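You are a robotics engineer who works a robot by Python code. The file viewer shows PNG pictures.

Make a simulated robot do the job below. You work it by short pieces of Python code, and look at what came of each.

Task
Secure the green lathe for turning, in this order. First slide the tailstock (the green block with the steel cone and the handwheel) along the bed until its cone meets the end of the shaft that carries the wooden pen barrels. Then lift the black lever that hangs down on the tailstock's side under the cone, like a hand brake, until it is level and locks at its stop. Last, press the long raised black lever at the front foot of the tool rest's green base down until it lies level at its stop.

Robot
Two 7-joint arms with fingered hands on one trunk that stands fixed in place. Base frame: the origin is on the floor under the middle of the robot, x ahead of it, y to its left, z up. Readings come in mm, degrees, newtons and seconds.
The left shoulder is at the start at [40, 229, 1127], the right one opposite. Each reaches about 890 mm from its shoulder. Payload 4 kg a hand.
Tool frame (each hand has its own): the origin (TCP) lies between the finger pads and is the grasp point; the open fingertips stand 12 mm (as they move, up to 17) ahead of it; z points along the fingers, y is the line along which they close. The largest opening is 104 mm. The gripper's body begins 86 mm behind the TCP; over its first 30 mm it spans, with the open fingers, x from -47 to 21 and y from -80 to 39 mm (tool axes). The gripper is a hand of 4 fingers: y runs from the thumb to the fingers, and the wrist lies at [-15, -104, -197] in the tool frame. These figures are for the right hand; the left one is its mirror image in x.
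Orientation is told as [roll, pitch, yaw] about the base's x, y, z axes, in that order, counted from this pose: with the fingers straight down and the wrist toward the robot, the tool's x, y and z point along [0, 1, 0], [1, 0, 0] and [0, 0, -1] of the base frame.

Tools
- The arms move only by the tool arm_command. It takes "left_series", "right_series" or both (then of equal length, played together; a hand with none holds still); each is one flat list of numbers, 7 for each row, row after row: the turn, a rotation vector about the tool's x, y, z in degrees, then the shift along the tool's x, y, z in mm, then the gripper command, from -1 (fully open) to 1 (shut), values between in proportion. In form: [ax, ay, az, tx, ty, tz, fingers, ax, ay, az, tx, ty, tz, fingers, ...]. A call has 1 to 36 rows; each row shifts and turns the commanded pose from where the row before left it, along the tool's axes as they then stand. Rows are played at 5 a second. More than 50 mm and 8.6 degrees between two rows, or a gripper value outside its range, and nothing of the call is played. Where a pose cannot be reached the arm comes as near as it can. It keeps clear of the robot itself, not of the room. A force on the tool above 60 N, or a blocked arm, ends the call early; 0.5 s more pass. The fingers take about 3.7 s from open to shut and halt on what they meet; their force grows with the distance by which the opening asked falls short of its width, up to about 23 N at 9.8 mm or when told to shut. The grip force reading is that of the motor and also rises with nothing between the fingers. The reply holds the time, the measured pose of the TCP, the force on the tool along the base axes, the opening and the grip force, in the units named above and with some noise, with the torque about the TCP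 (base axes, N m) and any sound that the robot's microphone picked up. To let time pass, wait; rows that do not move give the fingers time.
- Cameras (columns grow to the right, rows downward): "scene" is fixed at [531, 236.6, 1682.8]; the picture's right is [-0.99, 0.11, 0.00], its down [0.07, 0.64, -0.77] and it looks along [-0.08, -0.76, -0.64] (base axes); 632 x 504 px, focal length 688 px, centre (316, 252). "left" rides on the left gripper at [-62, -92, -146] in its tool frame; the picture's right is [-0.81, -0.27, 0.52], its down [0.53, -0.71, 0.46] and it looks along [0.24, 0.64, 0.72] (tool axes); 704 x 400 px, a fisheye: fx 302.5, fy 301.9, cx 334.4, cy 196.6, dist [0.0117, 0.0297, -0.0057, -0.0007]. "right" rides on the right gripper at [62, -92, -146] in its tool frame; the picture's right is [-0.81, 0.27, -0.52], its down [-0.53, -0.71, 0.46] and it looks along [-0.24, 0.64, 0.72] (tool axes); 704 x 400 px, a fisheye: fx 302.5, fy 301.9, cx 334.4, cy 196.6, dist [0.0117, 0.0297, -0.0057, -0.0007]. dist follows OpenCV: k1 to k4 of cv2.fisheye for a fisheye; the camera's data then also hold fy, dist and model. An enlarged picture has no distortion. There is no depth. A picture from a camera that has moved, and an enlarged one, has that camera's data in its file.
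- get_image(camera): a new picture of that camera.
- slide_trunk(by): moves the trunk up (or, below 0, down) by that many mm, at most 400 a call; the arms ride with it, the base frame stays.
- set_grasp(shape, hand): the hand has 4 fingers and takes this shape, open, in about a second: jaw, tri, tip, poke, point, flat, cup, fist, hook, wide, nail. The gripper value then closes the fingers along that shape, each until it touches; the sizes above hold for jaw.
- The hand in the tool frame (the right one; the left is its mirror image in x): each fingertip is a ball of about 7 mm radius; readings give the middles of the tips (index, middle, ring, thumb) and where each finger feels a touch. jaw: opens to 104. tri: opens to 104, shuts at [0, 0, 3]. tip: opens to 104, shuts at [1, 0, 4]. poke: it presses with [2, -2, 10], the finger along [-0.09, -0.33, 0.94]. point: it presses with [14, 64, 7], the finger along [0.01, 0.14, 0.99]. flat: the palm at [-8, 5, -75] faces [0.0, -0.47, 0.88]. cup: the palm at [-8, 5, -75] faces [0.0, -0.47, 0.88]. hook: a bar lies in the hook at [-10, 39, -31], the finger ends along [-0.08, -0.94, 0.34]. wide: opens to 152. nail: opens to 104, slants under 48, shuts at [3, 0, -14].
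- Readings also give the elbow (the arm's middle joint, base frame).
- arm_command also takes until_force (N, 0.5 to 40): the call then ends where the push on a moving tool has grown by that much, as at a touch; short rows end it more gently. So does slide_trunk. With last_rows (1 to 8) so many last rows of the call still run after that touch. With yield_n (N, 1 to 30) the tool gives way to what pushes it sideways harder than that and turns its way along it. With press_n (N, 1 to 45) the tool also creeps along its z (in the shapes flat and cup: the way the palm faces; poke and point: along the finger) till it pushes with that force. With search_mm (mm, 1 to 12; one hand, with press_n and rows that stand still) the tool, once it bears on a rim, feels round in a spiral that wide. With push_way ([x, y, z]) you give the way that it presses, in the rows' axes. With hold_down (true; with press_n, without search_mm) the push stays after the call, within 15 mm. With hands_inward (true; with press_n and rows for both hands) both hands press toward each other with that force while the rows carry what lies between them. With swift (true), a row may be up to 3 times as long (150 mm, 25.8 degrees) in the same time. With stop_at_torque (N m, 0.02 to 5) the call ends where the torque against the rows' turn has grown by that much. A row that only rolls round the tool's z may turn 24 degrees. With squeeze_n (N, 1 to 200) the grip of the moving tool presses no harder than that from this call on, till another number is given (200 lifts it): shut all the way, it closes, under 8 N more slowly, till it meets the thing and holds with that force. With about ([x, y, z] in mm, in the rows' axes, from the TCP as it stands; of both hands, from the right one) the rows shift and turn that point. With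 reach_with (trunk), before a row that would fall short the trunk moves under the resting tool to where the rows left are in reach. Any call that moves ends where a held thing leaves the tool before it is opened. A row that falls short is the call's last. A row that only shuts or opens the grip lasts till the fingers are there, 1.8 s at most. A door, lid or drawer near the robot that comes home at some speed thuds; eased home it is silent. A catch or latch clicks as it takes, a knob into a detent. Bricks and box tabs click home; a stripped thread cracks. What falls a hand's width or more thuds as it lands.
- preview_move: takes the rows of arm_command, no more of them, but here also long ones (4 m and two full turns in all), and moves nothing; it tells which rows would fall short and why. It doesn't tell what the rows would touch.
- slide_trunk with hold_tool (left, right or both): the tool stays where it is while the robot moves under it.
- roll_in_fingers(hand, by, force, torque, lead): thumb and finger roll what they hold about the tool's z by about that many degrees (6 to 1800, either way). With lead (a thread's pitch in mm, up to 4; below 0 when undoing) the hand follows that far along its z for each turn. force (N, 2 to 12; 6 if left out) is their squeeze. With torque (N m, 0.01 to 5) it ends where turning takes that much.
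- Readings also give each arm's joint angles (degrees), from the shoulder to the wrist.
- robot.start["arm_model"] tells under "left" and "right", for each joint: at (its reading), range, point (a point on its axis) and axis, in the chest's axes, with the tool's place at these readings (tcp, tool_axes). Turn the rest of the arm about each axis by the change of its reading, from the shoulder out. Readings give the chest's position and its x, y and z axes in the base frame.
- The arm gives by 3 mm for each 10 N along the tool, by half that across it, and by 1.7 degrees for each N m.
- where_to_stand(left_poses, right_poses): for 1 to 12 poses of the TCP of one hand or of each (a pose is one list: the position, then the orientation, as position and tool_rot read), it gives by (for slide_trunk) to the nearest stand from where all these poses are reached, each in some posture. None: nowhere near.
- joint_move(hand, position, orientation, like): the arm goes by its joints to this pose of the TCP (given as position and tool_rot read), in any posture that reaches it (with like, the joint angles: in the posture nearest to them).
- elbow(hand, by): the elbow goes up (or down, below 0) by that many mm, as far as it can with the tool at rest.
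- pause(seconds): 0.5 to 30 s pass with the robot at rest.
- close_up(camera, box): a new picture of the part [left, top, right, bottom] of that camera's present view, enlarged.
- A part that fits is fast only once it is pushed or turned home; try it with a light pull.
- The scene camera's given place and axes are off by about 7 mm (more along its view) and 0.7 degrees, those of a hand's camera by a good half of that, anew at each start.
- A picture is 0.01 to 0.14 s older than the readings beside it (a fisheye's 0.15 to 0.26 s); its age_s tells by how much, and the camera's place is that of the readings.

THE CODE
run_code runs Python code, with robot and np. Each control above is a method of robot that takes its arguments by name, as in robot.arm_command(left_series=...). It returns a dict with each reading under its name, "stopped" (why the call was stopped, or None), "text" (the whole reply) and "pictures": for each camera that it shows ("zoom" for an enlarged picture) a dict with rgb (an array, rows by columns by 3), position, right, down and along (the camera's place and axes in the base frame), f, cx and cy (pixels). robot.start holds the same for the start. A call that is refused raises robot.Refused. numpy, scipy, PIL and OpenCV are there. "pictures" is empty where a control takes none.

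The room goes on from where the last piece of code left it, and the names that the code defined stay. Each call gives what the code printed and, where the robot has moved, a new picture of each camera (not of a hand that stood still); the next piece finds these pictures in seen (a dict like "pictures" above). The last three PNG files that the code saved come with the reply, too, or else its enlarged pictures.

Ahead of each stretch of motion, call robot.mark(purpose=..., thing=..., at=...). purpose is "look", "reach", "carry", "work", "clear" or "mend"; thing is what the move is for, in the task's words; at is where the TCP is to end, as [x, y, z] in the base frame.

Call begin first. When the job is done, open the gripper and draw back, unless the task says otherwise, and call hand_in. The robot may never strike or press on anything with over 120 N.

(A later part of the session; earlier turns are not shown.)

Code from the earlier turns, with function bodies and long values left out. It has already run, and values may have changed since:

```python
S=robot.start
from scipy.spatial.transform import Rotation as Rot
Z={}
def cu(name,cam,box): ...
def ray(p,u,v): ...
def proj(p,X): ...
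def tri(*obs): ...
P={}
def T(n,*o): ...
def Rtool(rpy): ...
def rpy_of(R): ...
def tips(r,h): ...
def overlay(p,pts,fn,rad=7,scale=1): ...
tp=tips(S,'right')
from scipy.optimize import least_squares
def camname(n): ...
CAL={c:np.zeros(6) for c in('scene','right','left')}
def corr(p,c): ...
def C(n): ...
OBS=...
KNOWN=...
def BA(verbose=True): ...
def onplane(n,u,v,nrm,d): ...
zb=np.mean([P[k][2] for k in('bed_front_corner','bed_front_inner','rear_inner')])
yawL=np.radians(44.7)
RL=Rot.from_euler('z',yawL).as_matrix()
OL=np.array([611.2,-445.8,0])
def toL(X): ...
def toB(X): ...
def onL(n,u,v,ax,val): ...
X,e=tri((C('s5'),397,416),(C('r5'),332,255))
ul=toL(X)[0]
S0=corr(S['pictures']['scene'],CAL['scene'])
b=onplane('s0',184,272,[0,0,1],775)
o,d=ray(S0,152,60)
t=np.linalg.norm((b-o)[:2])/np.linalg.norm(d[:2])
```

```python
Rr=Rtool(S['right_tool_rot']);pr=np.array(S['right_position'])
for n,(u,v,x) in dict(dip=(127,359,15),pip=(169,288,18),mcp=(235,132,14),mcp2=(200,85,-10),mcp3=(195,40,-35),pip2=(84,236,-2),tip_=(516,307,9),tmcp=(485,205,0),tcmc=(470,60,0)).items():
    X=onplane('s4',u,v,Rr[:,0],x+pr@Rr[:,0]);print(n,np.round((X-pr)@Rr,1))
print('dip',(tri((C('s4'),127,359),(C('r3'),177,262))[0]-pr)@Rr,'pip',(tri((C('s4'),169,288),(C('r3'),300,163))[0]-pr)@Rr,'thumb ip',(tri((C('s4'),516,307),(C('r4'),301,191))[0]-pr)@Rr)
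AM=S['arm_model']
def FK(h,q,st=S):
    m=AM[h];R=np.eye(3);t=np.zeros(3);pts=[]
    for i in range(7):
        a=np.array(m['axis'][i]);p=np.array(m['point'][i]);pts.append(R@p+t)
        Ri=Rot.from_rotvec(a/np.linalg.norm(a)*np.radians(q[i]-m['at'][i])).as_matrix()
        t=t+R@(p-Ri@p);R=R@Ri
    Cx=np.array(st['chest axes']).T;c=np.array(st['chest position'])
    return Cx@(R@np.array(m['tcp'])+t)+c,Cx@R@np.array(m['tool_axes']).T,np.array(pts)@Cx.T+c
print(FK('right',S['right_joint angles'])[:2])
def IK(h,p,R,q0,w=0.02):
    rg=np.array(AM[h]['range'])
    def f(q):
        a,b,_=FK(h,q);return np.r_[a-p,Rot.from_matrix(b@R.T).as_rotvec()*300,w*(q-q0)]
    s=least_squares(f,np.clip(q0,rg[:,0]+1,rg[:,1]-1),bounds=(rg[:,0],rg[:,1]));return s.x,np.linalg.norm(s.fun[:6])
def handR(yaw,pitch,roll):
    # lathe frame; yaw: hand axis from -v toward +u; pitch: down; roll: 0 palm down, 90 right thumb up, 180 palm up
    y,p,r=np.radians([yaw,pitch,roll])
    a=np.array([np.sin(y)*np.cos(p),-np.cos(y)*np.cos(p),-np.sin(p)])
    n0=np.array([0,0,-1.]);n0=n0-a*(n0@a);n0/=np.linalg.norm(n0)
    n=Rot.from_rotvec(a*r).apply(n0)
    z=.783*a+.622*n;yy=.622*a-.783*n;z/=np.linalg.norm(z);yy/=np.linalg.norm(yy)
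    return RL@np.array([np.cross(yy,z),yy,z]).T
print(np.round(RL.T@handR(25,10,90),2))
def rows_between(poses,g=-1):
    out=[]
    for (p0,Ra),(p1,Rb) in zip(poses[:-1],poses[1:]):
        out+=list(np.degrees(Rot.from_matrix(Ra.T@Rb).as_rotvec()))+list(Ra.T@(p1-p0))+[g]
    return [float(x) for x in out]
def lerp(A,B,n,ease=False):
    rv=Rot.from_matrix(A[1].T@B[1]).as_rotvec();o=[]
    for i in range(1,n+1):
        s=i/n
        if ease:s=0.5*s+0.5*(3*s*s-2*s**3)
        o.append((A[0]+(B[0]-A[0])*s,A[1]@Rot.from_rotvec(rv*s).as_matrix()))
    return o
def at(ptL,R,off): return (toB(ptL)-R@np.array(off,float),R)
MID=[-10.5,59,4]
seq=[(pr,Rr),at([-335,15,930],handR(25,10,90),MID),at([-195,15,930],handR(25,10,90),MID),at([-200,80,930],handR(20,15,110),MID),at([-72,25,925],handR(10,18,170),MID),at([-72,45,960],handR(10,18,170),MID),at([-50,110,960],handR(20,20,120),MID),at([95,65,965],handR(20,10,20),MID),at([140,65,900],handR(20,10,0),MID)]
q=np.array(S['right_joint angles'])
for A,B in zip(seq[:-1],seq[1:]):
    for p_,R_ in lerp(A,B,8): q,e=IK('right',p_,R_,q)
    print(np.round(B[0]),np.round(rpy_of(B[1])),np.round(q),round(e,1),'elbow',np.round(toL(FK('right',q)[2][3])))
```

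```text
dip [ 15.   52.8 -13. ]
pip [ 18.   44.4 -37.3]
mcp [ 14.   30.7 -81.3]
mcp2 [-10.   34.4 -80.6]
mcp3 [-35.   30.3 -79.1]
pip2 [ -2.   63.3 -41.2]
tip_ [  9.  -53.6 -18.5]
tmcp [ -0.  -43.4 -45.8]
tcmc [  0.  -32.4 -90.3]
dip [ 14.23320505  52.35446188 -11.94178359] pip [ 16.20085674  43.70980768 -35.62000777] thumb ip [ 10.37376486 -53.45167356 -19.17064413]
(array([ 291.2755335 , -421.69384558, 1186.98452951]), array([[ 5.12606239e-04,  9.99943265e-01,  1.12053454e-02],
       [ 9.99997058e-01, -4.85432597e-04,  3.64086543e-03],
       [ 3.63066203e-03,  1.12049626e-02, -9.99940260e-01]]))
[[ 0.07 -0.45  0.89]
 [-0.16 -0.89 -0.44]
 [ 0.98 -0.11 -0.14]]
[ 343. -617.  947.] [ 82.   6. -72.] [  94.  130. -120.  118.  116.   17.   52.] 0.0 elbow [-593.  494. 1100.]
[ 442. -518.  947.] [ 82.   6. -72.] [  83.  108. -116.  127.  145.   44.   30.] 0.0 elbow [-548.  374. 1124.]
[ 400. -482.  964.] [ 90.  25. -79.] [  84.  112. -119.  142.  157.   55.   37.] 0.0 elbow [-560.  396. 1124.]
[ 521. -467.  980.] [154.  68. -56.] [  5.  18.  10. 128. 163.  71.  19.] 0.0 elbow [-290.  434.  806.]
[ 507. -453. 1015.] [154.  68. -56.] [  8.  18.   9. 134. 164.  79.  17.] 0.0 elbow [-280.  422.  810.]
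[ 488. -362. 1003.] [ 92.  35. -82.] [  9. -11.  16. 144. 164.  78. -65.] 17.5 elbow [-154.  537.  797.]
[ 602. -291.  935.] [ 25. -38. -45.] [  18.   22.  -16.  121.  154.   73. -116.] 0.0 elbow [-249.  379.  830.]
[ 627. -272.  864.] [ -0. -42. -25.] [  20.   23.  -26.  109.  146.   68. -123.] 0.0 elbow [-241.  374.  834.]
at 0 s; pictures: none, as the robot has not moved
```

```python
from scipy.interpolate import CubicSpline
from scipy.spatial.transform import Slerp
def path(pts,Rs,off,step=35,ang=7,ease=0.6):
    # pts: lathe-frame waypoints of the tool point off; Rs: orientations at them
    pts=np.array(pts,float);rr=Rot.from_matrix(np.array(Rs))
    d=[max(np.linalg.norm(pts[i+1]-pts[i])/step,np.degrees((rr[i].inv()*rr[i+1]).magnitude())/ang) for i in range(len(pts)-1)]
    t=np.r_[0,np.cumsum(d)];cs=CubicSpline(t,pts,bc_type='natural');sl=Slerp(t,rr)
    n=int(np.ceil(t[-1]*(1+0.5*ease)));o=[]
    for i in range(n+1):
        s=i/n;s=(1-ease)*s+ease*(3*s*s-2*s**3);s=min(s*t[-1],t[-1])
        o.append(at(cs(s),sl(s).as_matrix(),off))
    return o
def mixR(A,B,s): return A@Rot.from_rotvec(Rot.from_matrix(A.T@B).as_rotvec()*s).as_matrix()
FING={'index':[(12,30,-81,11),(8,44,-36,10.5),(7,52,-12,9),(6.5,58,3,7.5)],'middle':[(-11,35,-81,11),(-11,63,-41,10.5),(-11,64,-13,9),(-10.5,59,4.5,7.5)],'ring':[(-35,30,-79,11),(-31,59,-43,10.5),(-29,62,-17,9),(-28,59,0,7.5)],'thumb':[(0,-32,-90,16),(0,-43,-46,13),(0,-53,-19,10),(0,-59,2.6,8)],'palm':[(-11,5,-100,36),(-13,-40,-140,38),(-15,-104,-197,55)],'cam':[(30,-100,-170,25),(62,-92,-146,28)]}
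def hand_pts(h='right'):
    o={}
    for k,c in FING.items():
        c=np.array(c,float);o[k]=np.vstack([np.linspace(c[i],c[i+1],9) for i in range(len(c)-1)])
        if h=='left':o[k][:,0]*=-1
    return o
def sd_box(X,lo,hi):
    c=(np.array(lo)+hi)/2;e=(np.array(hi)-lo)/2;q=np.abs(X-c)-e
    return np.linalg.norm(np.maximum(q,0),axis=1)+np.minimum(q.max(1),0)
def sd_cap(X,a,b,r):
    a=np.array(a,float);b=np.array(b,float);t=np.clip((X-a)@(b-a)/((b-a)@(b-a)),0,1);return np.linalg.norm(X-a-t[:,None]*(b-a),axis=1)-r
def sd_cylu(X,u0,u1,v,z,r):
    q=np.c_[np.abs(X[:,0]-(u0+u1)/2)-abs(u1-u0)/2,np.hypot(X[:,1]-v,X[:,2]-z)-r];return np.linalg.norm(np.maximum(q,0),axis=1)+np.minimum(q.max(1),0)
HUB1=np.array([-183.6,-5,974.]);L1=61;HUB2=np.array([66.4,76,889.]);L2=84
def world(X,sl=0,a1=39,a2=58.5):
    Y=X-[sl,0,0];s=np.clip((Y[:,2]-890)/118,0,1)
    q=np.c_[np.maximum(-301+17*s-Y[:,0],Y[:,0]-(-222+26*s)),np.abs(Y[:,1])-(39-16*s),np.abs(Y[:,2]-949)-59]
    a=np.radians(a1);b=np.radians(a2)
    return dict(col=np.linalg.norm(np.maximum(q,0),axis=1)+np.minimum(q.max(1),0),base=sd_box(Y,[-307,-52,872],[-195,50,890]),barrel=sd_cylu(Y,-296,-183,0,1022,25),cone=sd_cylu(Y,-183,-105,0,1022,15),wheel=sd_cylu(Y,-326,-308,0,1022,46),whandle=sd_cylu(Y,-360,-326,0,1049,9),toplever=sd_cap(Y,[-211,0,1064],[-226,38,1068],8),
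      lever1=sd_cap(Y,HUB1,HUB1+(L1-6)*np.array([0,np.cos(a),-np.sin(a)]),8),bed=sd_box(X,[-381,-52,815],[450,52,872]),foot=sd_box(X,[-381,-100,770],[-325,102,850]),bench=sd_box(X,[-1100,-400,720],[1000,145,772]),
      banjo=sd_box(X,[42,-90,872],[102,64,905]),post=sd_box(X,[58,0,872],[100,50,975]),rest=sd_box(X,[0,15,995],[153,36,1020]),shaft=sd_cylu(X,0,165,0,1022,11),chuck=sd_cylu(X,165,240,0,1022,24),small=sd_cap(X,[15,22,955],[18,63,913],10),head=sd_box(X,[225,-70,872],[400,70,1090]),panel=sd_box(X,[290,40,850],[420,130,990]),lever2=sd_cap(X,HUB2,HUB2+(L2-3)*np.array([np.cos(b),0,np.sin(b)]),5.5))
def clear(poses,h='right',n=5,**k):
    m={}
    for i,(p,R) in enumerate(poses):
        for f,c in hand_pts(h).items():
            for w,d in world(toL(p+c[:,:3]@R.T),**k).items():
                v=float((d-c[:,3]).min())
                if v<m.get((f,w),(1e9,))[0]:m[(f,w)]=(round(v,1),i)
    return sorted([(v,k) for k,v in m.items()])[:n]
def pose(r,h='right'): return np.array(r[h+'_position'],float),Rtool(r[h+'_tool_rot'])
def ptL(r,off,h='right'):
    p,R=pose(r,h);return toL(p+R@np.array(off,float))
R1=handR(28,8,90)
pl=path([ptL(S,MID),[-285,165,1000],[-333,75,932],[-320,10,928]],[Rr,mixR(Rr,R1,.75),R1,R1],MID,step=35,ang=7.5)
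for i,(p,R) in enumerate(pl):print(i,np.round(toL(p+R@MID)),np.round(toL(p+R@[62,-92,-146])))
print(clear(pl))
print(robot.preview_move(right_series=rows_between(pl+[at([-180,10,928],R1,MID)]))['text'])
```

```text
0 [-164.  182. 1178.] [-220.  340. 1329.]
1 [-167.  185. 1173.] [-224.  342. 1323.]
2 [-170.  188. 1166.] [-230.  346. 1315.]
3 [-175.  192. 1158.] [-238.  350. 1305.]
4 [-181.  196. 1149.] [-246.  354. 1294.]
5 [-188.  200. 1138.] [-256.  359. 1281.]
6 [-195.  203. 1126.] [-266.  364. 1266.]
7 [-204.  205. 1112.] [-277.  368. 1249.]
8 [-213.  206. 1097.] [-289.  371. 1231.]
9 [-224.  205. 1081.] [-302.  371. 1211.]
10 [-237.  201. 1064.] [-315.  370. 1189.]
11 [-251.  193. 1045.] [-330.  365. 1166.]
12 [-266.  182. 1025.] [-345.  357. 1142.]
13 [-282.  168. 1003.] [-361.  345. 1117.]
14 [-300.  149.  981.] [-377.  329. 1092.]
15 [-315.  128.  961.] [-392.  311. 1068.]
16 [-327.  106.  945.] [-401.  291. 1049.]
17 [-332.   83.  934.] [-405.  270. 1036.]
18 [-332.   61.  929.] [-404.  248. 1030.]
19 [-328.   40.  928.] [-400.  228. 1029.]
20 [-324.   23.  928.] [-395.  211. 1029.]
21 [-320.   10.  928.] [-392.  198. 1029.]
[((16.5, 21), ('middle', 'col')), ((18.8, 21), ('index', 'col')), ((19.3, 21), ('ring', 'col')), ((20.1, 21), ('ring', 'base')), ((22.4, 21), ('index', 'wheel'))]
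right hand would fall short: row 8, 9, 10, 11, 12, 13, 14, 15, 16, 17, 18, 19, 20, 21, 22 (row 8: joint 4 at its end (1 is at the shoulder); short by 4.0 mm and 1.0 degrees; another posture of the arm reaches the last pose; with reach_with the robot looks for a place from which the rows are in reach)
right fingertips at the last pose, as now bent (base frame): [[475.0, -566.0, 944.0], [474.0, -566.0, 927.0], [468.0, -567.0, 911.0], [431.0, -457.0, 948.0]]
at 0 s; pictures: scene
```

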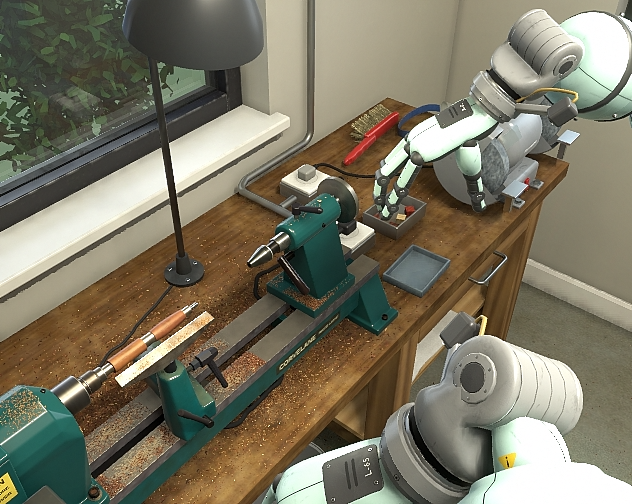

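```python
SH=np.array([40,-229,1127.]);WR=np.array([-15,-104,-197.])
def wd(pl): return [int(np.linalg.norm(p+R@WR-SH)) for p,R in pl]
for w1,f1,w2,f2 in [([-265,115,1020],.5,[-328,70,938],.92),([-255,105,1010],.4,[-325,68,935],.85)]:
    pl=path([ptL(S,MID),w1,w2,[-320,10,928]],[Rr,mixR(Rr,R1,f1),mixR(Rr,R1,f2),R1],MID,step=33,ang=7)
    print(len(pl),wd(pl));print(clear(pl))
    print(robot.preview_move(right_series=rows_between(pl+[at([-180,10,928],R1,MID)]))['text'])
```

```text
22 [365, 360, 355, 349, 343, 338, 334, 331, 331, 331, 332, 334, 337, 341, 345, 351, 358, 366, 376, 386, 396, 403]
[((16.5, 21), ('middle', 'col')), ((18.8, 21), ('index', 'col')), ((19.3, 21), ('ring', 'col')), ((20.1, 21), ('ring', 'base')), ((22.4, 21), ('index', 'wheel'))]
every row is in reach
right fingertips at the last pose, as now bent (base frame): [[475.0, -566.0, 945.0], [474.0, -566.0, 927.0], [468.0, -567.0, 911.0], [432.0, -458.0, 949.0]]
22 [365, 360, 354, 348, 343, 339, 338, 339, 342, 346, 350, 354, 358, 361, 366, 370, 375, 381, 387, 393, 399, 403]
[((16.5, 21), ('middle', 'col')), ((18.8, 21), ('index', 'col')), ((19.3, 21), ('ring', 'col')), ((20.1, 21), ('ring', 'base')), ((22.4, 21), ('index', 'wheel'))]
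every row is in reach
right fingertips at the last pose, as now bent (base frame): [[475.0, -567.0, 944.0], [474.0, -566.0, 927.0], [468.0, -567.0, 911.0], [431.0, -458.0, 949.0]]
at 0 s; pictures: scene
```

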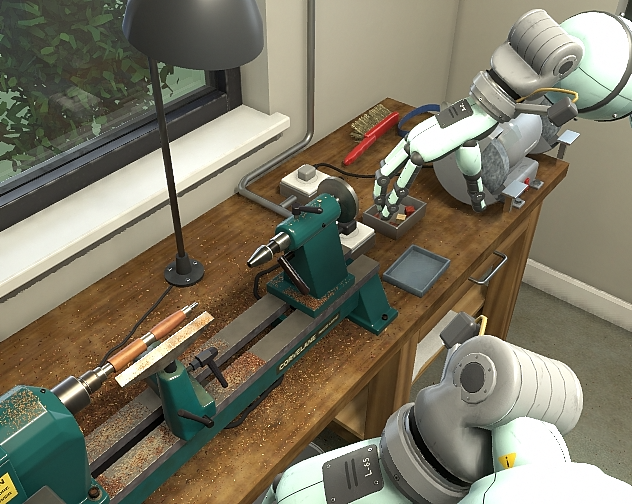

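```python
def rep(r,h='right',off=MID):
    R=Rtool(r[h+'_tool_rot'])
    print('t',r['clock'],'stopped',r['stopped']);print(' tipsL',np.round(toL(tips(r,h)),1).tolist());print(' F(L)',np.round(np.array(r[h+'_contact_force'])@RL,1),'q',r[h+'_joint angles'],'elbowL',np.round(toL(r[h+'_elbow'])))
pl=path([ptL(S,MID),[-265,115,1020],[-325,65,936]],[Rr,mixR(Rr,R1,.5),mixR(Rr,R1,.97)],MID,step=33,ang=7)
print(len(pl),wd(pl),clear(pl))
robot.mark(purpose='reach',thing='tailstock',at=pl[-1][0].tolist())
r=robot.arm_command(right_series=rows_between(pl));CMD=pl[-1];print(r['text']);rep(r)
```

```text
21 [365, 359, 353, 345, 338, 332, 328, 325, 326, 328, 331, 336, 341, 345, 350, 353, 357, 359, 362, 364, 365] [((34.4, 20), ('ring', 'base')), ((36.5, 20), ('middle', 'col')), ((39.0, 20), ('index', 'col')), ((39.6, 17), ('index', 'wheel')), ((40.0, 20), ('ring', 'col'))]
clock: 5.2
left_position: [487.9, -8.1, 1170.3]
left_tool_rot: [0.1, 0.1, 0.2]
left_contact_force: [-1.0, -0.4, 0.0]
left_wrist_torque: [-0.01, 0.0, 0.01]
left_width: 103.6
left_finger_force: 0.1
left_shape: jaw
left_fingertips: [[-5.9, 57.6, 3.3], [10.8, 59.3, 3.5], [27.9, 59.7, -0.6], [-0.1, -59.5, 1.9]]
left_joint angles: [112.1, 17.3, -72.4, 101.7, 77.5, -105.4, 80.5]
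left_elbow: [347.4, 305.3, 1263.0]
right_position: [306.8, -576.5, 950.6]
right_tool_rot: [81.5, 3.2, -67.4]
right_contact_force: [0.5, 0.1, -1.0]
right_wrist_torque: [0.03, -0.02, 0.02]
right_width: 103.7
right_finger_force: 0.1
right_shape: jaw
right_fingertips: [[6.5, 58.2, 2.9], [-10.4, 58.7, 4.8], [-28.4, 58.9, -0.1], [-0.6, -58.7, 2.6]]
right_joint angles: [111.0, 148.4, -120.6, 124.1, 118.1, -4.9, 33.5]
right_elbow: [-217.0, -431.3, 1012.0]
right joints allow a turn about the tool's z of: [170.0, 0.0]
trunk travel left (down, up): [-333.0, 174.0]
chest position: [14.7, -0.3, 1127.4]
chest axes: [[0.9999, 0.0001, -0.0131], [-0.0001, 1.0, 0.0], [0.0131, 0.0, 0.9999]]
t 5.2 stopped None
 tipsL [[-326.7, 65.6, 953.3], [-327.1, 66.3, 936.3], [-333.8, 69.8, 919.3], [-283.9, 174.6, 952.9]]
 F(L) [ 0.4 -0.3 -1. ] q [111.0, 148.4, -120.6, 124.1, 118.1, -4.9, 33.5] elbowL [-578.  593. 1012.]
at 5 s; pictures: scene, right
```

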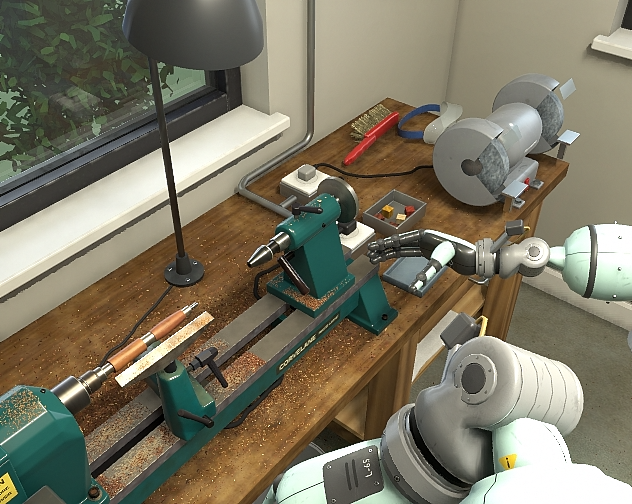

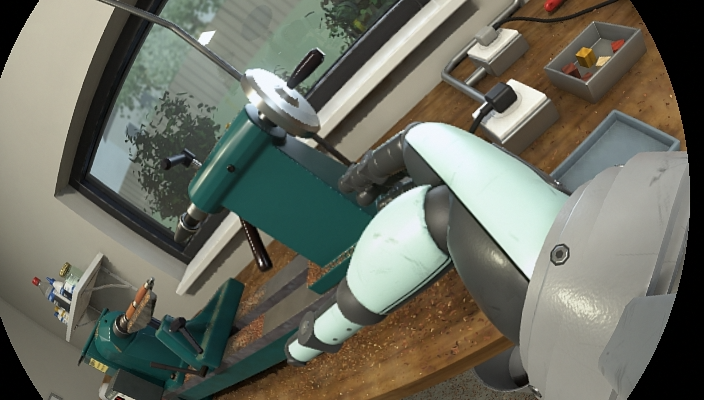

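```python
cu('r6','right',[160,140,320,300]);overlay(C('r6'),[toB(x) for x in([-183.6,42.4,935.3],[-104.6,0,1022],[-196.2,48.4,890],[-210.6,0,1070],HUB1)],'a.png',rad=3)
cu('r7','right',[120,265,240,385]);overlay(C('r7'),[P[k] for k in('shaft_end','lev2_tip','lev2_hubface','small_lever_tip','rest_corner')],'b.png',rad=3)
cu('s6','scene',[330,200,480,320]);overlay(C('s6'),tips(r,'right'),'c.png')
tp6=tips(r,'right')
```

```text
r6 3.73 times; it has an f, cx and cy of its own {'position': array([ 146.6, -548.5, 1039.8]), 'right': array([-0.494, -0.459, -0.739]), 'down': array([ 0.058,  0.83 , -0.555]), 'along': array([ 0.868, -0.317, -0.383]), 'f': np.float64(1127.1), 'cx': np.float64(757.8), 'cy': np.float64(246.3), 'age_s': np.float64(0.156), 'rgb': (704, 704, 3)}
r7 3.55 times; it has an f, cx and cy of its own {'position': array([ 146.6, -548.5, 1039.8]), 'right': array([-0.494, -0.459, -0.739]), 'down': array([ 0.058,  0.83 , -0.555]), 'along': array([ 0.868, -0.317, -0.383]), 'f': np.float64(1072.6), 'cx': np.float64(1055.1), 'cy': np.float64(-240.2), 'age_s': np.float64(0.156), 'rgb': (704, 704, 3)}
s6 4.20 times; it has an f, cx and cy of its own {'position': array([ 531. ,  236.6, 1682.8]), 'right': array([-0.994,  0.11 ,  0.   ]), 'down': array([ 0.071,  0.638, -0.766]), 'along': array([-0.085, -0.762, -0.642]), 'f': np.float64(2891.8), 'cx': np.float64(-57.8), 'cy': np.float64(218.4), 'age_s': np.float64(0.036), 'rgb': (504, 632, 3)}
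at 5 s; pictures: a.png, b.png, c.png
```

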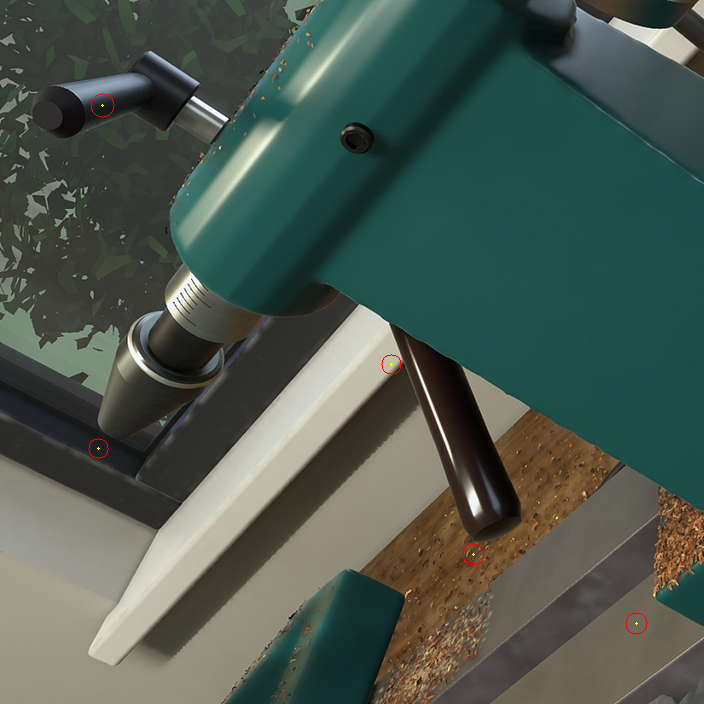

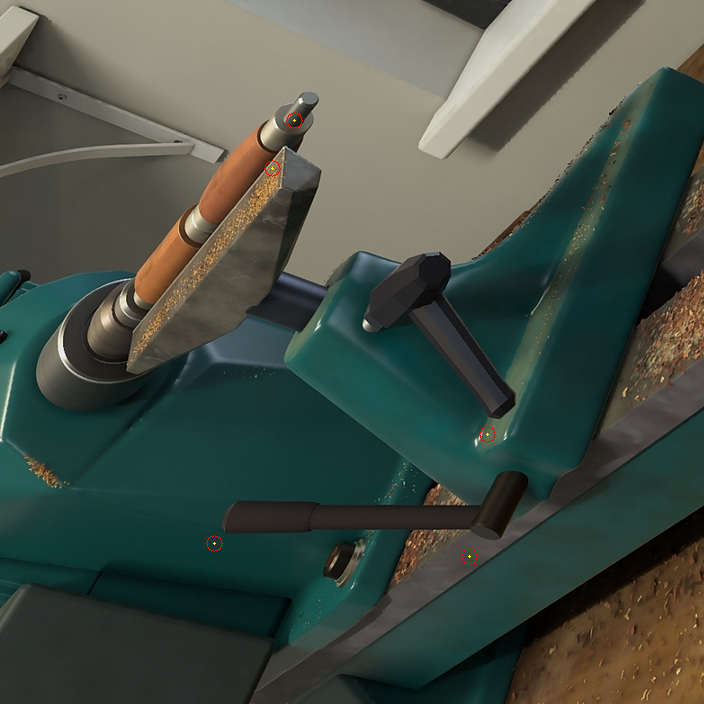

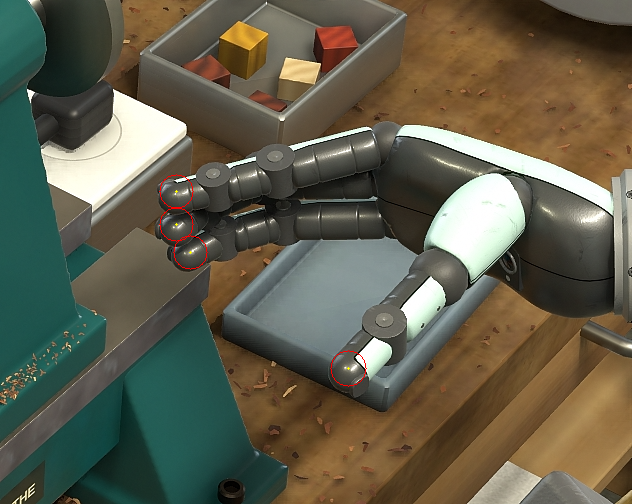

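```python
OBS['shaft_end'].append(('r7',310,99));OBS['lev2_tip'].append(('r7',226,517));OBS['lev2_hubface'].append(('r7',486,531));OBS['rest_corner'].append(('r7',285,147));OBS['small_lever_tip'].append(('r7',503,406))
OBS['ts_base_FL'].append(('r6',655,594))
OBS['lev1_tip']=[('s5',397,416),('r5',332,255),('r6',499,528)]
OBS['screw']=[('s1',437,149),('r6',356,138)]
OBS['toplev_tip']=[('s1',428,87),('r6',50,115)]
KNOWN+=[('s6',176,194,tp6[0],1.0),('s6',189,254,tp6[2],1.0),('s6',347,372,tp6[3],1.0)]
BA()
for k in P: print(k,np.round(toL(P[k]),1))
zb=np.mean([P[k][2] for k in('bed_front_corner','bed_front_inner','rear_inner')]);print(zb)
E=np.array([onplane(*a,[0,0,1],zb) for a in [('s3',427,289),('s2',631,149),('s2',530,234),('s2',370,378),('s2',232,502),('l1',703,507),('l1',300,518),('l1',0,526),('r1',113,532),('r1',172,700)]])
print(np.round(toL(E),1),np.degrees(np.arctan(np.polyfit(E[:,0],E[:,1],1)[0])))
```

```text
scene [ 2.53  6.09 -8.42  0.2   0.27 -0.51]
right [-0.21 -1.24  4.67 -0.26  0.31 -0.19]
left [ 0.84 -2.96  0.64  0.17 -0.   -0.04]
shaft_end [ 612.9 -450.7 1018.7] [0.4, 0.4, 0.4, 0.4]
lev2_tip [ 635.5 -315.1  957.6] [0.5, 0.3, 0.9, 0.8]
lev2_hubface [ 604.3 -347.1  884. ] [0.7, 0.6, 0.2, 0.2]
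rest_corner [ 600.5 -437.2 1016.2] [0.2, 0.3, 0.2, 0.1]
small_lever_tip [ 581.9 -393.   909. ] [0.4, 0.2, 0.2, 0.7]
bolt [ 295.8 -637.1  777. ] [0.4, 0.4]
bed_front_corner [ 302.5 -686.6  864.4] [0.4, 0.4]
bed_front_inner [ 329.8 -713.4  866.5] [0.6, 0.6]
oiler [ 420.5 -641.6 1044.1] [0.2, 0.2]
rear_inner [ 347.7 -731.8  865.6] [0.5, 0.5]
ts_base_FL [ 437.5 -556.1  885.7] [0.1, 0.3, 0.4]
lev1_tip [ 451.1 -551.6  930.4] [0.4, 0.6, 0.4]
screw [ 417.1 -610.  1019.4] [0.5, 0.5]
toplev_tip [ 424.8 -579.7 1070.7] [0.2, 0.2]
cost 20.17910786576722
shaft_end [  -2.2   -4.7 1018.7]
lev2_tip [109.2  75.9 957.6]
lev2_hubface [ 64.5  75.1 884. ]
rest_corner [  -1.5   13.6 1016.2]
small_lever_tip [ 16.3  58.2 909. ]
post [ 77.   19.9 973.5]
bolt [-358.8   85.8  777. ]
bed_front_corner [-388.8   46.   864.4]
bed_front_inner [-388.3    7.7  866.5]
oiler [-273.2   -5.  1044.1]
rear_inner [-388.5  -17.9  865.6]
ts_base_FL [-201.1   43.8  885.7]
lev1_tip [-188.3   37.4  930.4]
screw [-253.5   19.9 1019.4]
toplev_tip [-226.7   36.  1070.7]
865.4981458897822
[[-387.9   46.3  865.5]
 [-154.    46.8  865.5]
 [ -80.8   45.4  865.5]
 [  27.8   47.2  865.5]
 [ 111.1   48.5  865.5]
 [ -61.7   46.7  865.5]
 [  31.3   46.7  865.5]
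 [ 126.    46.6  865.5]
 [  35.3   46.4  865.5]
 [ -20.4   47.7  865.5]] 44.831328190073535
at 5 s; pictures: none, as the robot has not moved
```

```python
yawL=np.radians(44.8);RL=Rot.from_euler('z',yawL).as_matrix();OL=np.array([612.9,-450.7,0])
print('cone tip',onL('s1',124,315,1,0),'rear edge',onL('s1',541,357,2,885.5),'lev1',toL(P['lev1_tip']))
pl=path([toL(CMD[0]+CMD[1]@MID),[-324,28,926],[-314,10,924]],[CMD[1],R1,R1],MID,step=20,ang=7,ease=.4)
p2=[pl[-1]]+lerp(pl[-1],at([-222,10,924],R1,MID),19)
print(clear(pl));pv=robot.preview_move(right_series=rows_between(pl+p2[1:]))['text'];print(pv)
if pv.startswith('every row'):
    robot.mark(purpose='reach',thing='tailstock',at=pl[-1][0].tolist())
    r=robot.arm_command(right_series=rows_between(pl));CMD=pl[-1];rep(r)
    if not r['stopped'] and np.linalg.norm(r['right_contact_force'])<4:
        robot.mark(purpose='work',thing='tailstock',at=p2[-1][0].tolist())
        r=robot.arm_command(right_series=rows_between(p2),until_force=30);CMD=p2[-1];print(r['text']);rep(r)
```

```text
cone tip [-106.1   -0.  1018.9] rear edge [-305.1   40.2  885.5] lev1 [-185.96770986   42.4230021   930.42950979]
[((9.9, 4), ('middle', 'col')), ((12.3, 4), ('index', 'col')), ((12.8, 4), ('ring', 'col')), ((13.3, 4), ('ring', 'base')), ((25.8, 4), ('index', 'wheel'))]
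every row is in reach
right fingertips at the last pose, as now bent (base frame): [[446.0, -601.0, 941.0], [445.0, -600.0, 923.0], [440.0, -601.0, 907.0], [403.0, -492.0, 945.0]]
t 6.4 stopped None
 tipsL [[-315.9, 9.0, 941.0], [-315.5, 9.9, 924.1], [-321.3, 13.9, 906.8], [-270.1, 116.7, 944.4]]
 F(L) [-0.3 -1.1 -0.8] q [114.8, 137.8, -125.0, 115.2, 119.3, 0.2, 37.1] elbowL [-576.  527. 1011.]
clock: 10.7
left_position: [488.5, -9.0, 1169.3]
left_tool_rot: [0.1, 0.1, 0.2]
left_contact_force: [-0.4, -0.2, 0.5]
left_wrist_torque: [0.02, 0.01, -0.01]
left_width: 103.6
left_finger_force: 0.1
left_shape: jaw
left_fingertips: [[-5.9, 57.6, 3.3], [10.8, 59.3, 3.5], [27.9, 59.7, -0.6], [-0.1, -59.5, 1.9]]
left_joint angles: [112.0, 17.3, -72.4, 101.7, 77.4, -105.3, 80.5]
left_elbow: [349.5, 303.5, 1264.3]
right_position: [420.1, -552.3, 939.6]
right_tool_rot: [83.6, 4.8, -70.0]
right_contact_force: [-3.0, -6.8, 1.1]
right_wrist_torque: [-0.15, 0.06, -0.35]
right_width: 102.1
right_finger_force: 0.2
right_shape: jaw
right_fingertips: [[6.0, 56.6, 2.3], [-11.4, 59.1, 3.0], [-28.3, 60.2, 0.1], [0.5, -60.3, 1.9]]
right_touch: [[6.2, 55.5, 8.9], [-14.8, 60.7, 11.0], -, -]
right_joint angles: [101.4, 120.2, -128.7, 123.1, 134.0, 27.8, 30.7]
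right_elbow: [-105.7, -537.9, 1080.3]
right joints allow a turn about the tool's z of: [20.0, -360.0]
trunk travel left (down, up): [-333.0, 174.0]
chest position: [15.2, -0.3, 1128.0]
chest axes: [[0.9999, -0.0001, -0.0128], [0.0002, 1.0, 0.0007], [0.0128, -0.0007, 0.9999]]
t 10.7 stopped None
 tipsL [[-229.6, 10.9, 940.6], [-231.1, 10.5, 923.0], [-235.3, 12.7, 906.5], [-181.4, 117.5, 944.9]]
 F(L) [-6.9 -2.7  1.1] q [101.4, 120.2, -128.7, 123.1, 134.0, 27.8, 30.7] elbowL [-571.  444. 1080.]
at 11 s; pictures: scene, right
```

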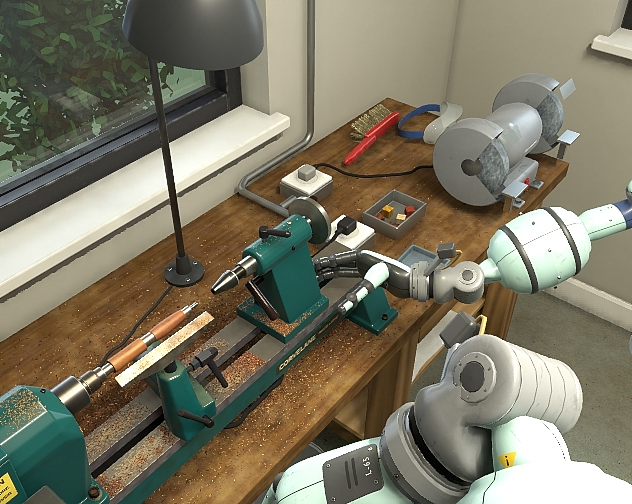

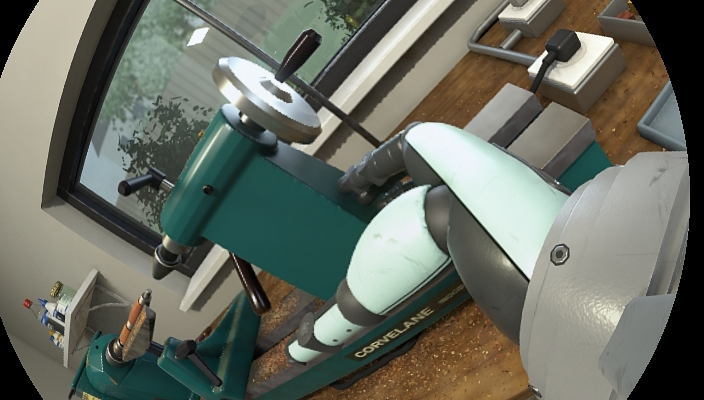

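```python
print(toL(CMD[0]),toL(r['right_position']),rpy_of(CMD[1]))
cu('s7','scene',[180,250,280,330])
```

```text
[-201.14368592   64.01984604  939.94115417] [-208.39607374   63.76108885  939.6       ] [ 83.72015635   4.9661302  -69.10964962]
s7 6.30 times; it has an f, cx and cy of its own {'position': array([ 531. ,  236.6, 1682.8]), 'right': array([-0.994,  0.11 ,  0.   ]), 'down': array([ 0.071,  0.638, -0.766]), 'along': array([-0.085, -0.762, -0.642]), 'f': np.float64(4337.7), 'cx': np.float64(857.8), 'cy': np.float64(12.6), 'age_s': np.float64(0.034), 'rgb': (504, 632, 3)}
at 11 s; pictures: 030_zoom.png
```

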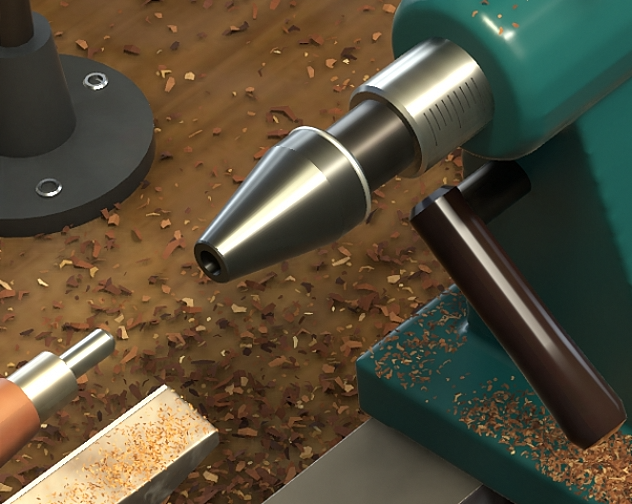

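```python
ct=onL('s7',209,261,1,0);print('cone tip',ct,'shaft end',onL('s7',106,339,1,0),'collar',onL('s7',64,368,1,0))
A=(np.array(r['right_position']),R1)
p2=[A]+lerp(A,(A[0]+RL[:,0]*(-ct[0]+20),R1),16)
robot.mark(purpose='work',thing='tailstock',at=(A[0]+RL[:,0]*(-ct[0])).tolist())
r=robot.arm_command(right_series=rows_between(p2),until_force=14);print(r['text']);rep(r)
cu('s8','scene',[170,240,290,350])
```

```text
cone tip [ -31.9    0.  1019.2] shaft end [-4.0000e-01  0.0000e+00  1.0185e+03] collar [  12.    0. 1019.]
clock: 14.2
left_position: [488.0, -8.7, 1170.8]
left_tool_rot: [0.1, 0.0, 0.2]
left_contact_force: [0.2, 0.9, 0.4]
left_wrist_torque: [0.01, 0.02, 0.02]
left_width: 103.6
left_finger_force: 0.1
left_shape: jaw
left_fingertips: [[-5.9, 57.6, 3.3], [10.8, 59.3, 3.5], [27.9, 59.7, -0.6], [-0.1, -59.5, 1.9]]
left_joint angles: [112.0, 17.3, -72.4, 101.8, 77.4, -105.3, 80.5]
left_elbow: [349.5, 303.5, 1264.3]
right_position: [452.7, -518.9, 939.1]
right_tool_rot: [83.3, 4.8, -70.7]
right_contact_force: [-11.1, -8.1, 2.1]
right_wrist_torque: [-0.27, 0.14, -0.84]
right_width: 100.5
right_finger_force: 0.0
right_shape: jaw
right_fingertips: [[6.0, 59.1, 2.1], [-11.0, 60.4, 3.2], [-28.3, 60.2, 0.1], [0.5, -60.3, 1.9]]
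right_touch: [[6.3, 56.7, 8.2], [-15.4, 61.9, 9.3], -, -]
right_joint angles: [89.4, 108.4, -123.2, 125.7, 138.8, 42.3, 32.4]
right_elbow: [-46.1, -565.0, 1113.3]
right joints allow a turn about the tool's z of: [20.0, -330.0]
trunk travel left (down, up): [-333.0, 174.0]
chest position: [14.3, -1.7, 1127.3]
chest axes: [[0.9999, -0.0001, -0.0116], [0.0001, 1.0, 0.0009], [0.0116, -0.0009, 0.9999]]
t 14.2 stopped None
 tipsL [[-184.8, 9.7, 939.8], [-185.5, 10.2, 922.8], [-189.4, 13.8, 906.0], [-134.1, 117.9, 944.4]]
 F(L) [-13.6   2.1   2.1] q [89.4, 108.4, -123.2, 125.7, 138.8, 42.3, 32.4] elbowL [-548.  383. 1113.]
s8 4.58 times; it has an f, cx and cy of its own {'position': array([ 531. ,  236.6, 1682.8]), 'right': array([-0.994,  0.11 ,  0.   ]), 'down': array([ 0.071,  0.638, -0.766]), 'along': array([-0.085, -0.762, -0.642]), 'f': np.float64(3154.7), 'cx': np.float64(710.0), 'cy': np.float64(55.0), 'age_s': np.float64(0.048), 'rgb': (504, 632, 3)}
at 14 s; pictures: scene, right, 032_zoom.png
```

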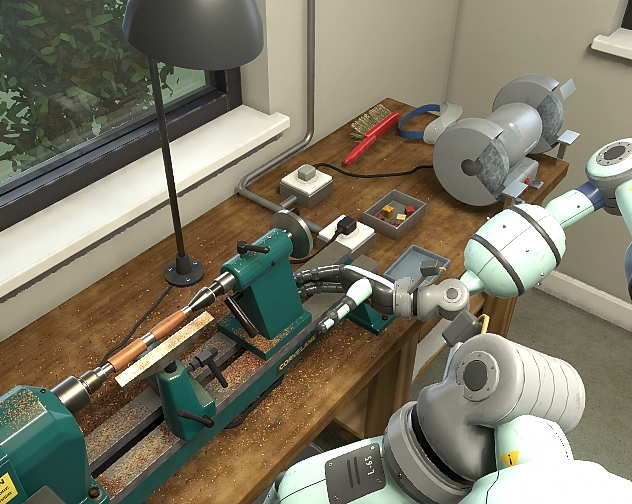

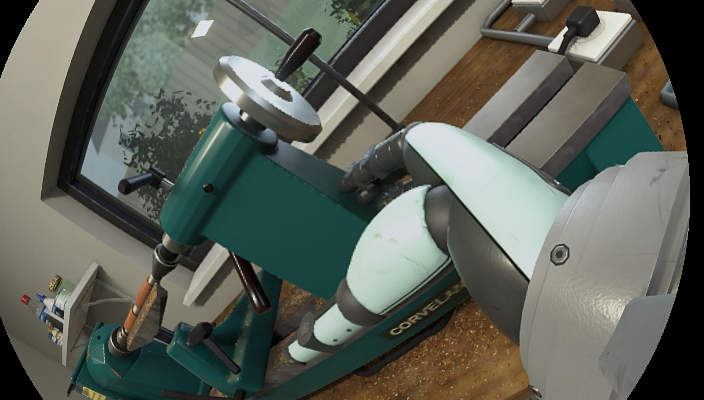

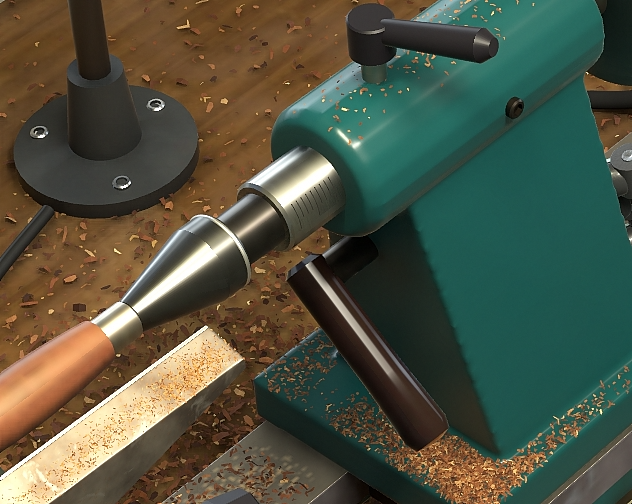

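```python
rPush=r
cu('s9','scene',[180,285,220,325])
cu('r8','right',[120,210,290,380])
cu('r9','right',[130,250,190,310])
X,e=tri((C('s8'),515,108),(corr(seen['right'],CAL['right']),207.5,187.5));print('screw',toL(X),e,toL(P['screw']))
print('screw',onL('s8',515,108,1,toL(P['screw'])[1]))
print('lever tip',onL('s8',431,437,1,42.4))
```

```text
s9 12.60 times; it has an f, cx and cy of its own {'position': array([ 531. ,  236.6, 1682.8]), 'right': array([-0.994,  0.11 ,  0.   ]), 'down': array([ 0.071,  0.638, -0.766]), 'along': array([-0.085, -0.762, -0.642]), 'f': np.float64(8675.4), 'cx': np.float64(1777.6), 'cy': np.float64(-415.8), 'age_s': np.float64(0.048), 'rgb': (504, 632, 3)}
r8 2.81 times; it has an f, cx and cy of its own {'position': array([ 294.1, -483. , 1025.8]), 'right': array([-0.502, -0.402, -0.766]), 'down': array([ 0.117,  0.846, -0.521]), 'along': array([ 0.857, -0.351, -0.378]), 'f': np.float64(850.8), 'cx': np.float64(829.7), 'cy': np.float64(-22.7), 'age_s': np.float64(0.168), 'rgb': (704, 704, 3)}
r9 7.45 times; it has an f, cx and cy of its own {'position': array([ 294.1, -483. , 1025.8]), 'right': array([-0.502, -0.402, -0.766]), 'down': array([ 0.117,  0.846, -0.521]), 'along': array([ 0.857, -0.351, -0.378]), 'f': np.float64(2254.3), 'cx': np.float64(1877.2), 'cy': np.float64(-387.4), 'age_s': np.float64(0.168), 'rgb': (704, 704, 3)}
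screw [-129.84734467   26.48767792 1019.8       ] [0.5, 0.5] [-251.17118593   24.98763567 1019.42228372]
screw [-131.5   25.  1018.6]
lever tip [-66.9  42.4 929.6]
at 14 s; pictures: 034_zoom.png, 035_zoom.png, 036_zoom.png
```

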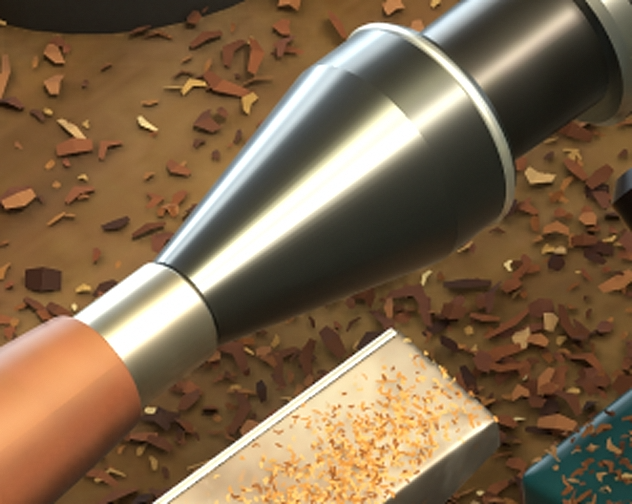

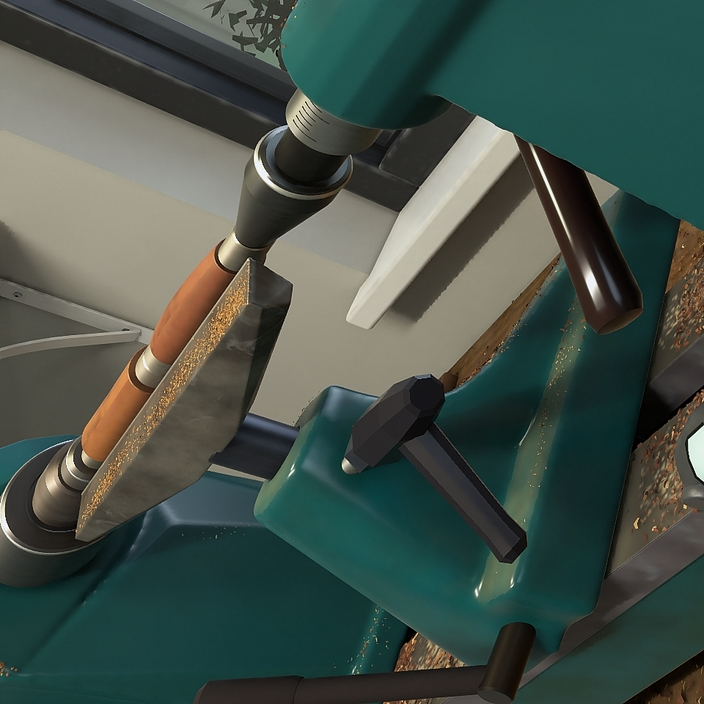

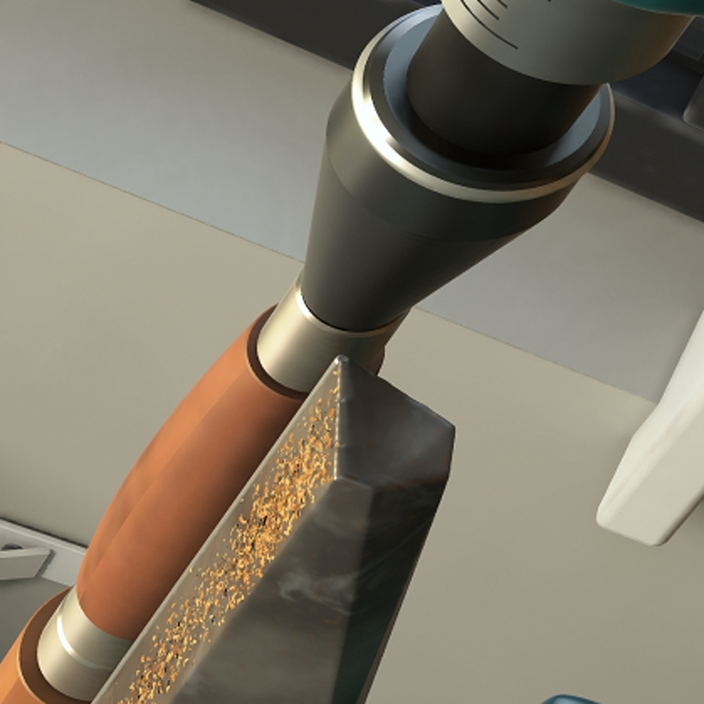

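```python
X,e=tri((C('s8'),431,437),(C('r8'),619,320));print('tip',toL(X),e);ul=toL(X)[0]
print('top',onL('s8',304,267,0,ul),'hub',onL('s8',314,280,0,ul))
print('col corner',toL(tri((C('s8'),409,209),(C('r8'),434,93))[0]),onL('s8',500,456,2,885.5),'base',onL('s8',255,378,2,885.5))
print('small lever',toL(tri((C('s2'),368,196),(C('r8'),427,394))[0]),toL(P['small_lever_tip']))
print('lev2',toL(P['lev2_tip']),toL(P['lev2_hubface']),toL(tri((C('s2'),253,399),(C('r8'),197,693),(C('l1'),66,431))[0]),toL(tri((C('s2'),350,437),(C('r8'),495,694),(C('l1'),188,547))[0]))
HUB1=np.array([-66.,-6,969.5]);L1=62.5;HUB2=np.array([66.8,76,884.]);L2=86
def world(X,a1=39,a2=58.5):
    Y=X-[118,0,-4.5];s=np.clip((Y[:,2]-890)/118,0,1)
    q=np.c_[np.maximum(-301+17*s-Y[:,0],Y[:,0]-(-222+26*s)),np.abs(Y[:,1])-(39-16*s),np.abs(Y[:,2]-949)-59]
    a=np.radians(a1);b=np.radians(a2);W=X+[0,0,4]
    return dict(col=np.linalg.norm(np.maximum(q,0),axis=1)+np.minimum(q.max(1),0),base=sd_box(Y,[-307,-52,872],[-195,50,890]),barrel=sd_cylu(Y,-296,-183,0,1023,25),cone=sd_cylu(Y,-183,-105,0,1023,15),wheel=sd_cylu(Y,-326,-308,0,1023,46),whandle=sd_cylu(Y,-360,-326,0,1049,9),toplever=sd_cap(Y,[-211,0,1066],[-224,41,1075],8),
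      lever1=sd_cap(X,HUB1,HUB1+(L1-5)*np.array([0,np.cos(a),-np.sin(a)]),8),bed=sd_box(X,[-387,-52,810],[450,52,866]),foot=sd_box(X,[-387,-100,765],[-330,102,845]),bench=sd_box(X,[-1100,-400,720],[1000,145,770]),
      banjo=sd_box(W,[42,-90,872],[102,64,905]),post=sd_box(W,[58,0,872],[100,50,975]),rest=sd_box(W,[0,15,995],[153,36,1020]),shaft=sd_cylu(W,0,165,0,1022,11),chuck=sd_cylu(W,165,240,0,1022,24),small=sd_cap(W,[12,22,955],[18,63,913],10),head=sd_box(W,[225,-70,872],[400,70,1090]),panel=sd_box(W,[290,40,850],[420,130,990]),lever2=sd_cap(X,HUB2,HUB2+(L2-3)*np.array([np.cos(b),0,np.sin(b)]),5.5))
def lev1pt(a,rad=54,off=16.5):
    a=np.radians(a);return HUB1+rad*np.array([0,np.cos(a),-np.sin(a)])+off*np.array([0,-np.sin(a),-np.cos(a)])
IDX=np.array([6.7,55.5,-4.])
for ypr in [(28,8,90),(20,8,110),(20,10,125),(25,12,125),(20,15,140),(25,15,140),(15,15,155),(25,15,160)]:
    R=handR(*ypr)
    a=at(lev1pt(39),R,IDX);b=at(lev1pt(0),R,IDX)
    print(ypr,'idxdir',np.round(RL.T@R@[-.04,.34,.94],2),wd([a,b]));print('   ',[(v[0],k) for v,k in clear([a],n=6)]);print('   ',[(v[0],k) for v,k in clear([b],a1=0,n=5)])
    pl=path([ptL(r,MID),[-196,40,924],[-170,72,922],[-110,80,912],toL(a[0]+R@MID)],[R1,R1,mixR(R1,R,.3),mixR(R1,R,.8),R],MID,step=25)
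    print('   ',robot.preview_move(right_series=rows_between(pl+[b]))['text'].split('\n')[0])
```

```text
tip [-65.13895836  44.53275316 931.6       ] [0.7, 0.7]
top [-65.1  -8.9 976.1] hub [-65.1  -4.7 972.8]
col corner [ -85.42008229   20.56160358 1003.6       ] [-104.6   36.7  885.5] base [-77.6 -54.5 885.5]
small lever [  5.6708779   36.50672738 954.1       ] [ 18.66599764  62.83758597 908.97918308]
lev2 [111.5855687   80.35482923 957.63126244] [ 66.88704367  79.62417372 884.01357043] [111.51571505  79.79784017 958.1       ] [ 67.17915585  79.9966313  885.3       ]
(28, 8, 90) idxdir [ 0.72 -0.67 -0.17] [372, 338]
    [(-12.1, ('middle', 'col')), (-8.1, ('ring', 'col')), (-6.7, ('ring', 'base')), (-4.4, ('index', 'lever1')), (4.0, ('index', 'col')), (10.9, ('middle', 'base'))]
    [(-0.8, ('index', 'lever1')), (9.1, ('middle', 'col')), (12.5, ('ring', 'col')), (18.2, ('middle', 'lever1')), (20.8, ('index', 'col'))]
    every row is in reach
(20, 8, 110) idxdir [ 0.62 -0.78 -0.06] [367, 334]
    [(-11.7, ('ring', 'base')), (-4.7, ('index', 'lever1')), (-1.3, ('middle', 'col')), (3.8, ('middle', 'base')), (6.0, ('ring', 'bed')), (8.3, ('index', 'col'))]
    [(-0.4, ('index', 'lever1')), (17.4, ('middle', 'col')), (18.5, ('middle', 'lever1')), (21.4, ('index', 'col')), (23.2, ('ring', 'base'))]
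    every row is in reach
(20, 10, 125) idxdir [ 0.59 -0.8  -0.02] [362, 330]
    [(-4.9, ('ring', 'base')), (-4.6, ('index', 'lever1')), (0.3, ('middle', 'base')), (6.4, ('middle', 'col')), (7.0, ('ring', 'bed')), (9.2, ('index', 'col'))]
    [(-0.3, ('index', 'lever1')), (17.7, ('middle', 'lever1')), (21.4, ('index', 'col')), (23.1, ('middle', 'col')), (27.8, ('ring', 'base'))]
    every row is in reach
(25, 12, 125) idxdir [ 0.66 -0.75 -0.05] [359, 326]
    [(-6.5, ('ring', 'base')), (-4.2, ('index', 'lever1')), (1.4, ('middle', 'base')), (3.8, ('middle', 'col')), (6.8, ('index', 'col')), (8.2, ('ring', 'bed'))]
    [(-0.4, ('index', 'lever1')), (17.8, ('middle', 'lever1')), (21.2, ('index', 'col')), (22.2, ('middle', 'col')), (28.4, ('ring', 'base'))]
    every row is in reach
(20, 15, 140) idxdir [ 0.55 -0.83 -0.03] [354, 323]
    [(-5.1, ('index', 'lever1')), (1.3, ('middle', 'base')), (6.6, ('ring', 'base')), (10.3, ('index', 'col')), (12.8, ('middle', 'lever1')), (13.7, ('ring', 'bed'))]
    [(-0.4, ('index', 'lever1')), (16.4, ('middle', 'lever1')), (21.4, ('index', 'col')), (29.5, ('middle', 'col')), (31.5, ('ring', 'lever1'))]
    right hand would fall short: row 13, 15 (row 13: joint 5 at its end (1 is at the shoulder); short by 17.0 mm and 2.0 degrees; another posture of the arm reaches the last pose; with reach_with the robot looks for a place from which the rows are in reach)
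(25, 15, 140) idxdir [ 0.62 -0.78 -0.03] [354, 322]
    [(-4.5, ('index', 'lever1')), (0.9, ('middle', 'base')), (4.5, ('ring', 'base')), (8.2, ('index', 'col')), (12.5, ('middle', 'lever1')), (12.6, ('middle', 'col'))]
    [(-0.4, ('index', 'lever1')), (16.3, ('middle', 'lever1')), (21.3, ('index', 'col')), (28.6, ('middle', 'col')), (31.4, ('ring', 'lever1'))]
    right hand would fall short: row 13, 14, 15 (row 13: joint 3, 5 at its end (1 is at the shoulder); short by 7.0 mm and 1.0 degrees; another posture of the arm reaches the last pose; with reach_with the robot looks for a place from which the rows are in reach)
(15, 15, 155) idxdir [ 0.42 -0.91  0.02] [357, 327]
    [(-5.5, ('index', 'lever1')), (4.3, ('middle', 'base')), (12.0, ('middle', 'lever1')), (14.0, ('index', 'col')), (18.6, ('ring', 'bed')), (19.2, ('ring', 'base'))]
    [(-0.3, ('index', 'lever1')), (14.1, ('middle', 'lever1')), (20.9, ('index', 'col')), (29.1, ('ring', 'lever1')), (34.6, ('middle', 'col'))]
    right hand would fall short: row 18 (row 18: joint 5 at its end (1 is at the shoulder); short by 29.0 mm and 0.0 degrees; another posture of the arm reaches the last pose; with reach_with the robot looks for a place from which the rows are in reach)
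(25, 15, 160) idxdir [ 0.55 -0.83  0.03] [352, 321]
    [(-4.5, ('index', 'lever1')), (3.6, ('middle', 'base')), (10.5, ('index', 'col')), (10.5, ('middle', 'lever1')), (18.2, ('ring', 'base')), (20.9, ('middle', 'bed'))]
    [(-0.2, ('index', 'lever1')), (13.5, ('middle', 'lever1')), (21.3, ('index', 'col')), (27.7, ('ring', 'lever1')), (35.4, ('middle', 'col'))]
    right hand would fall short: row 16, 17, 18 (row 16: joint 3, 5 at its end (1 is at the shoulder); short by 17.0 mm and 2.0 degrees; another posture of the arm reaches the last pose; with reach_with the robot looks for a place from which the rows are in reach)
at 14 s; pictures: scene
```

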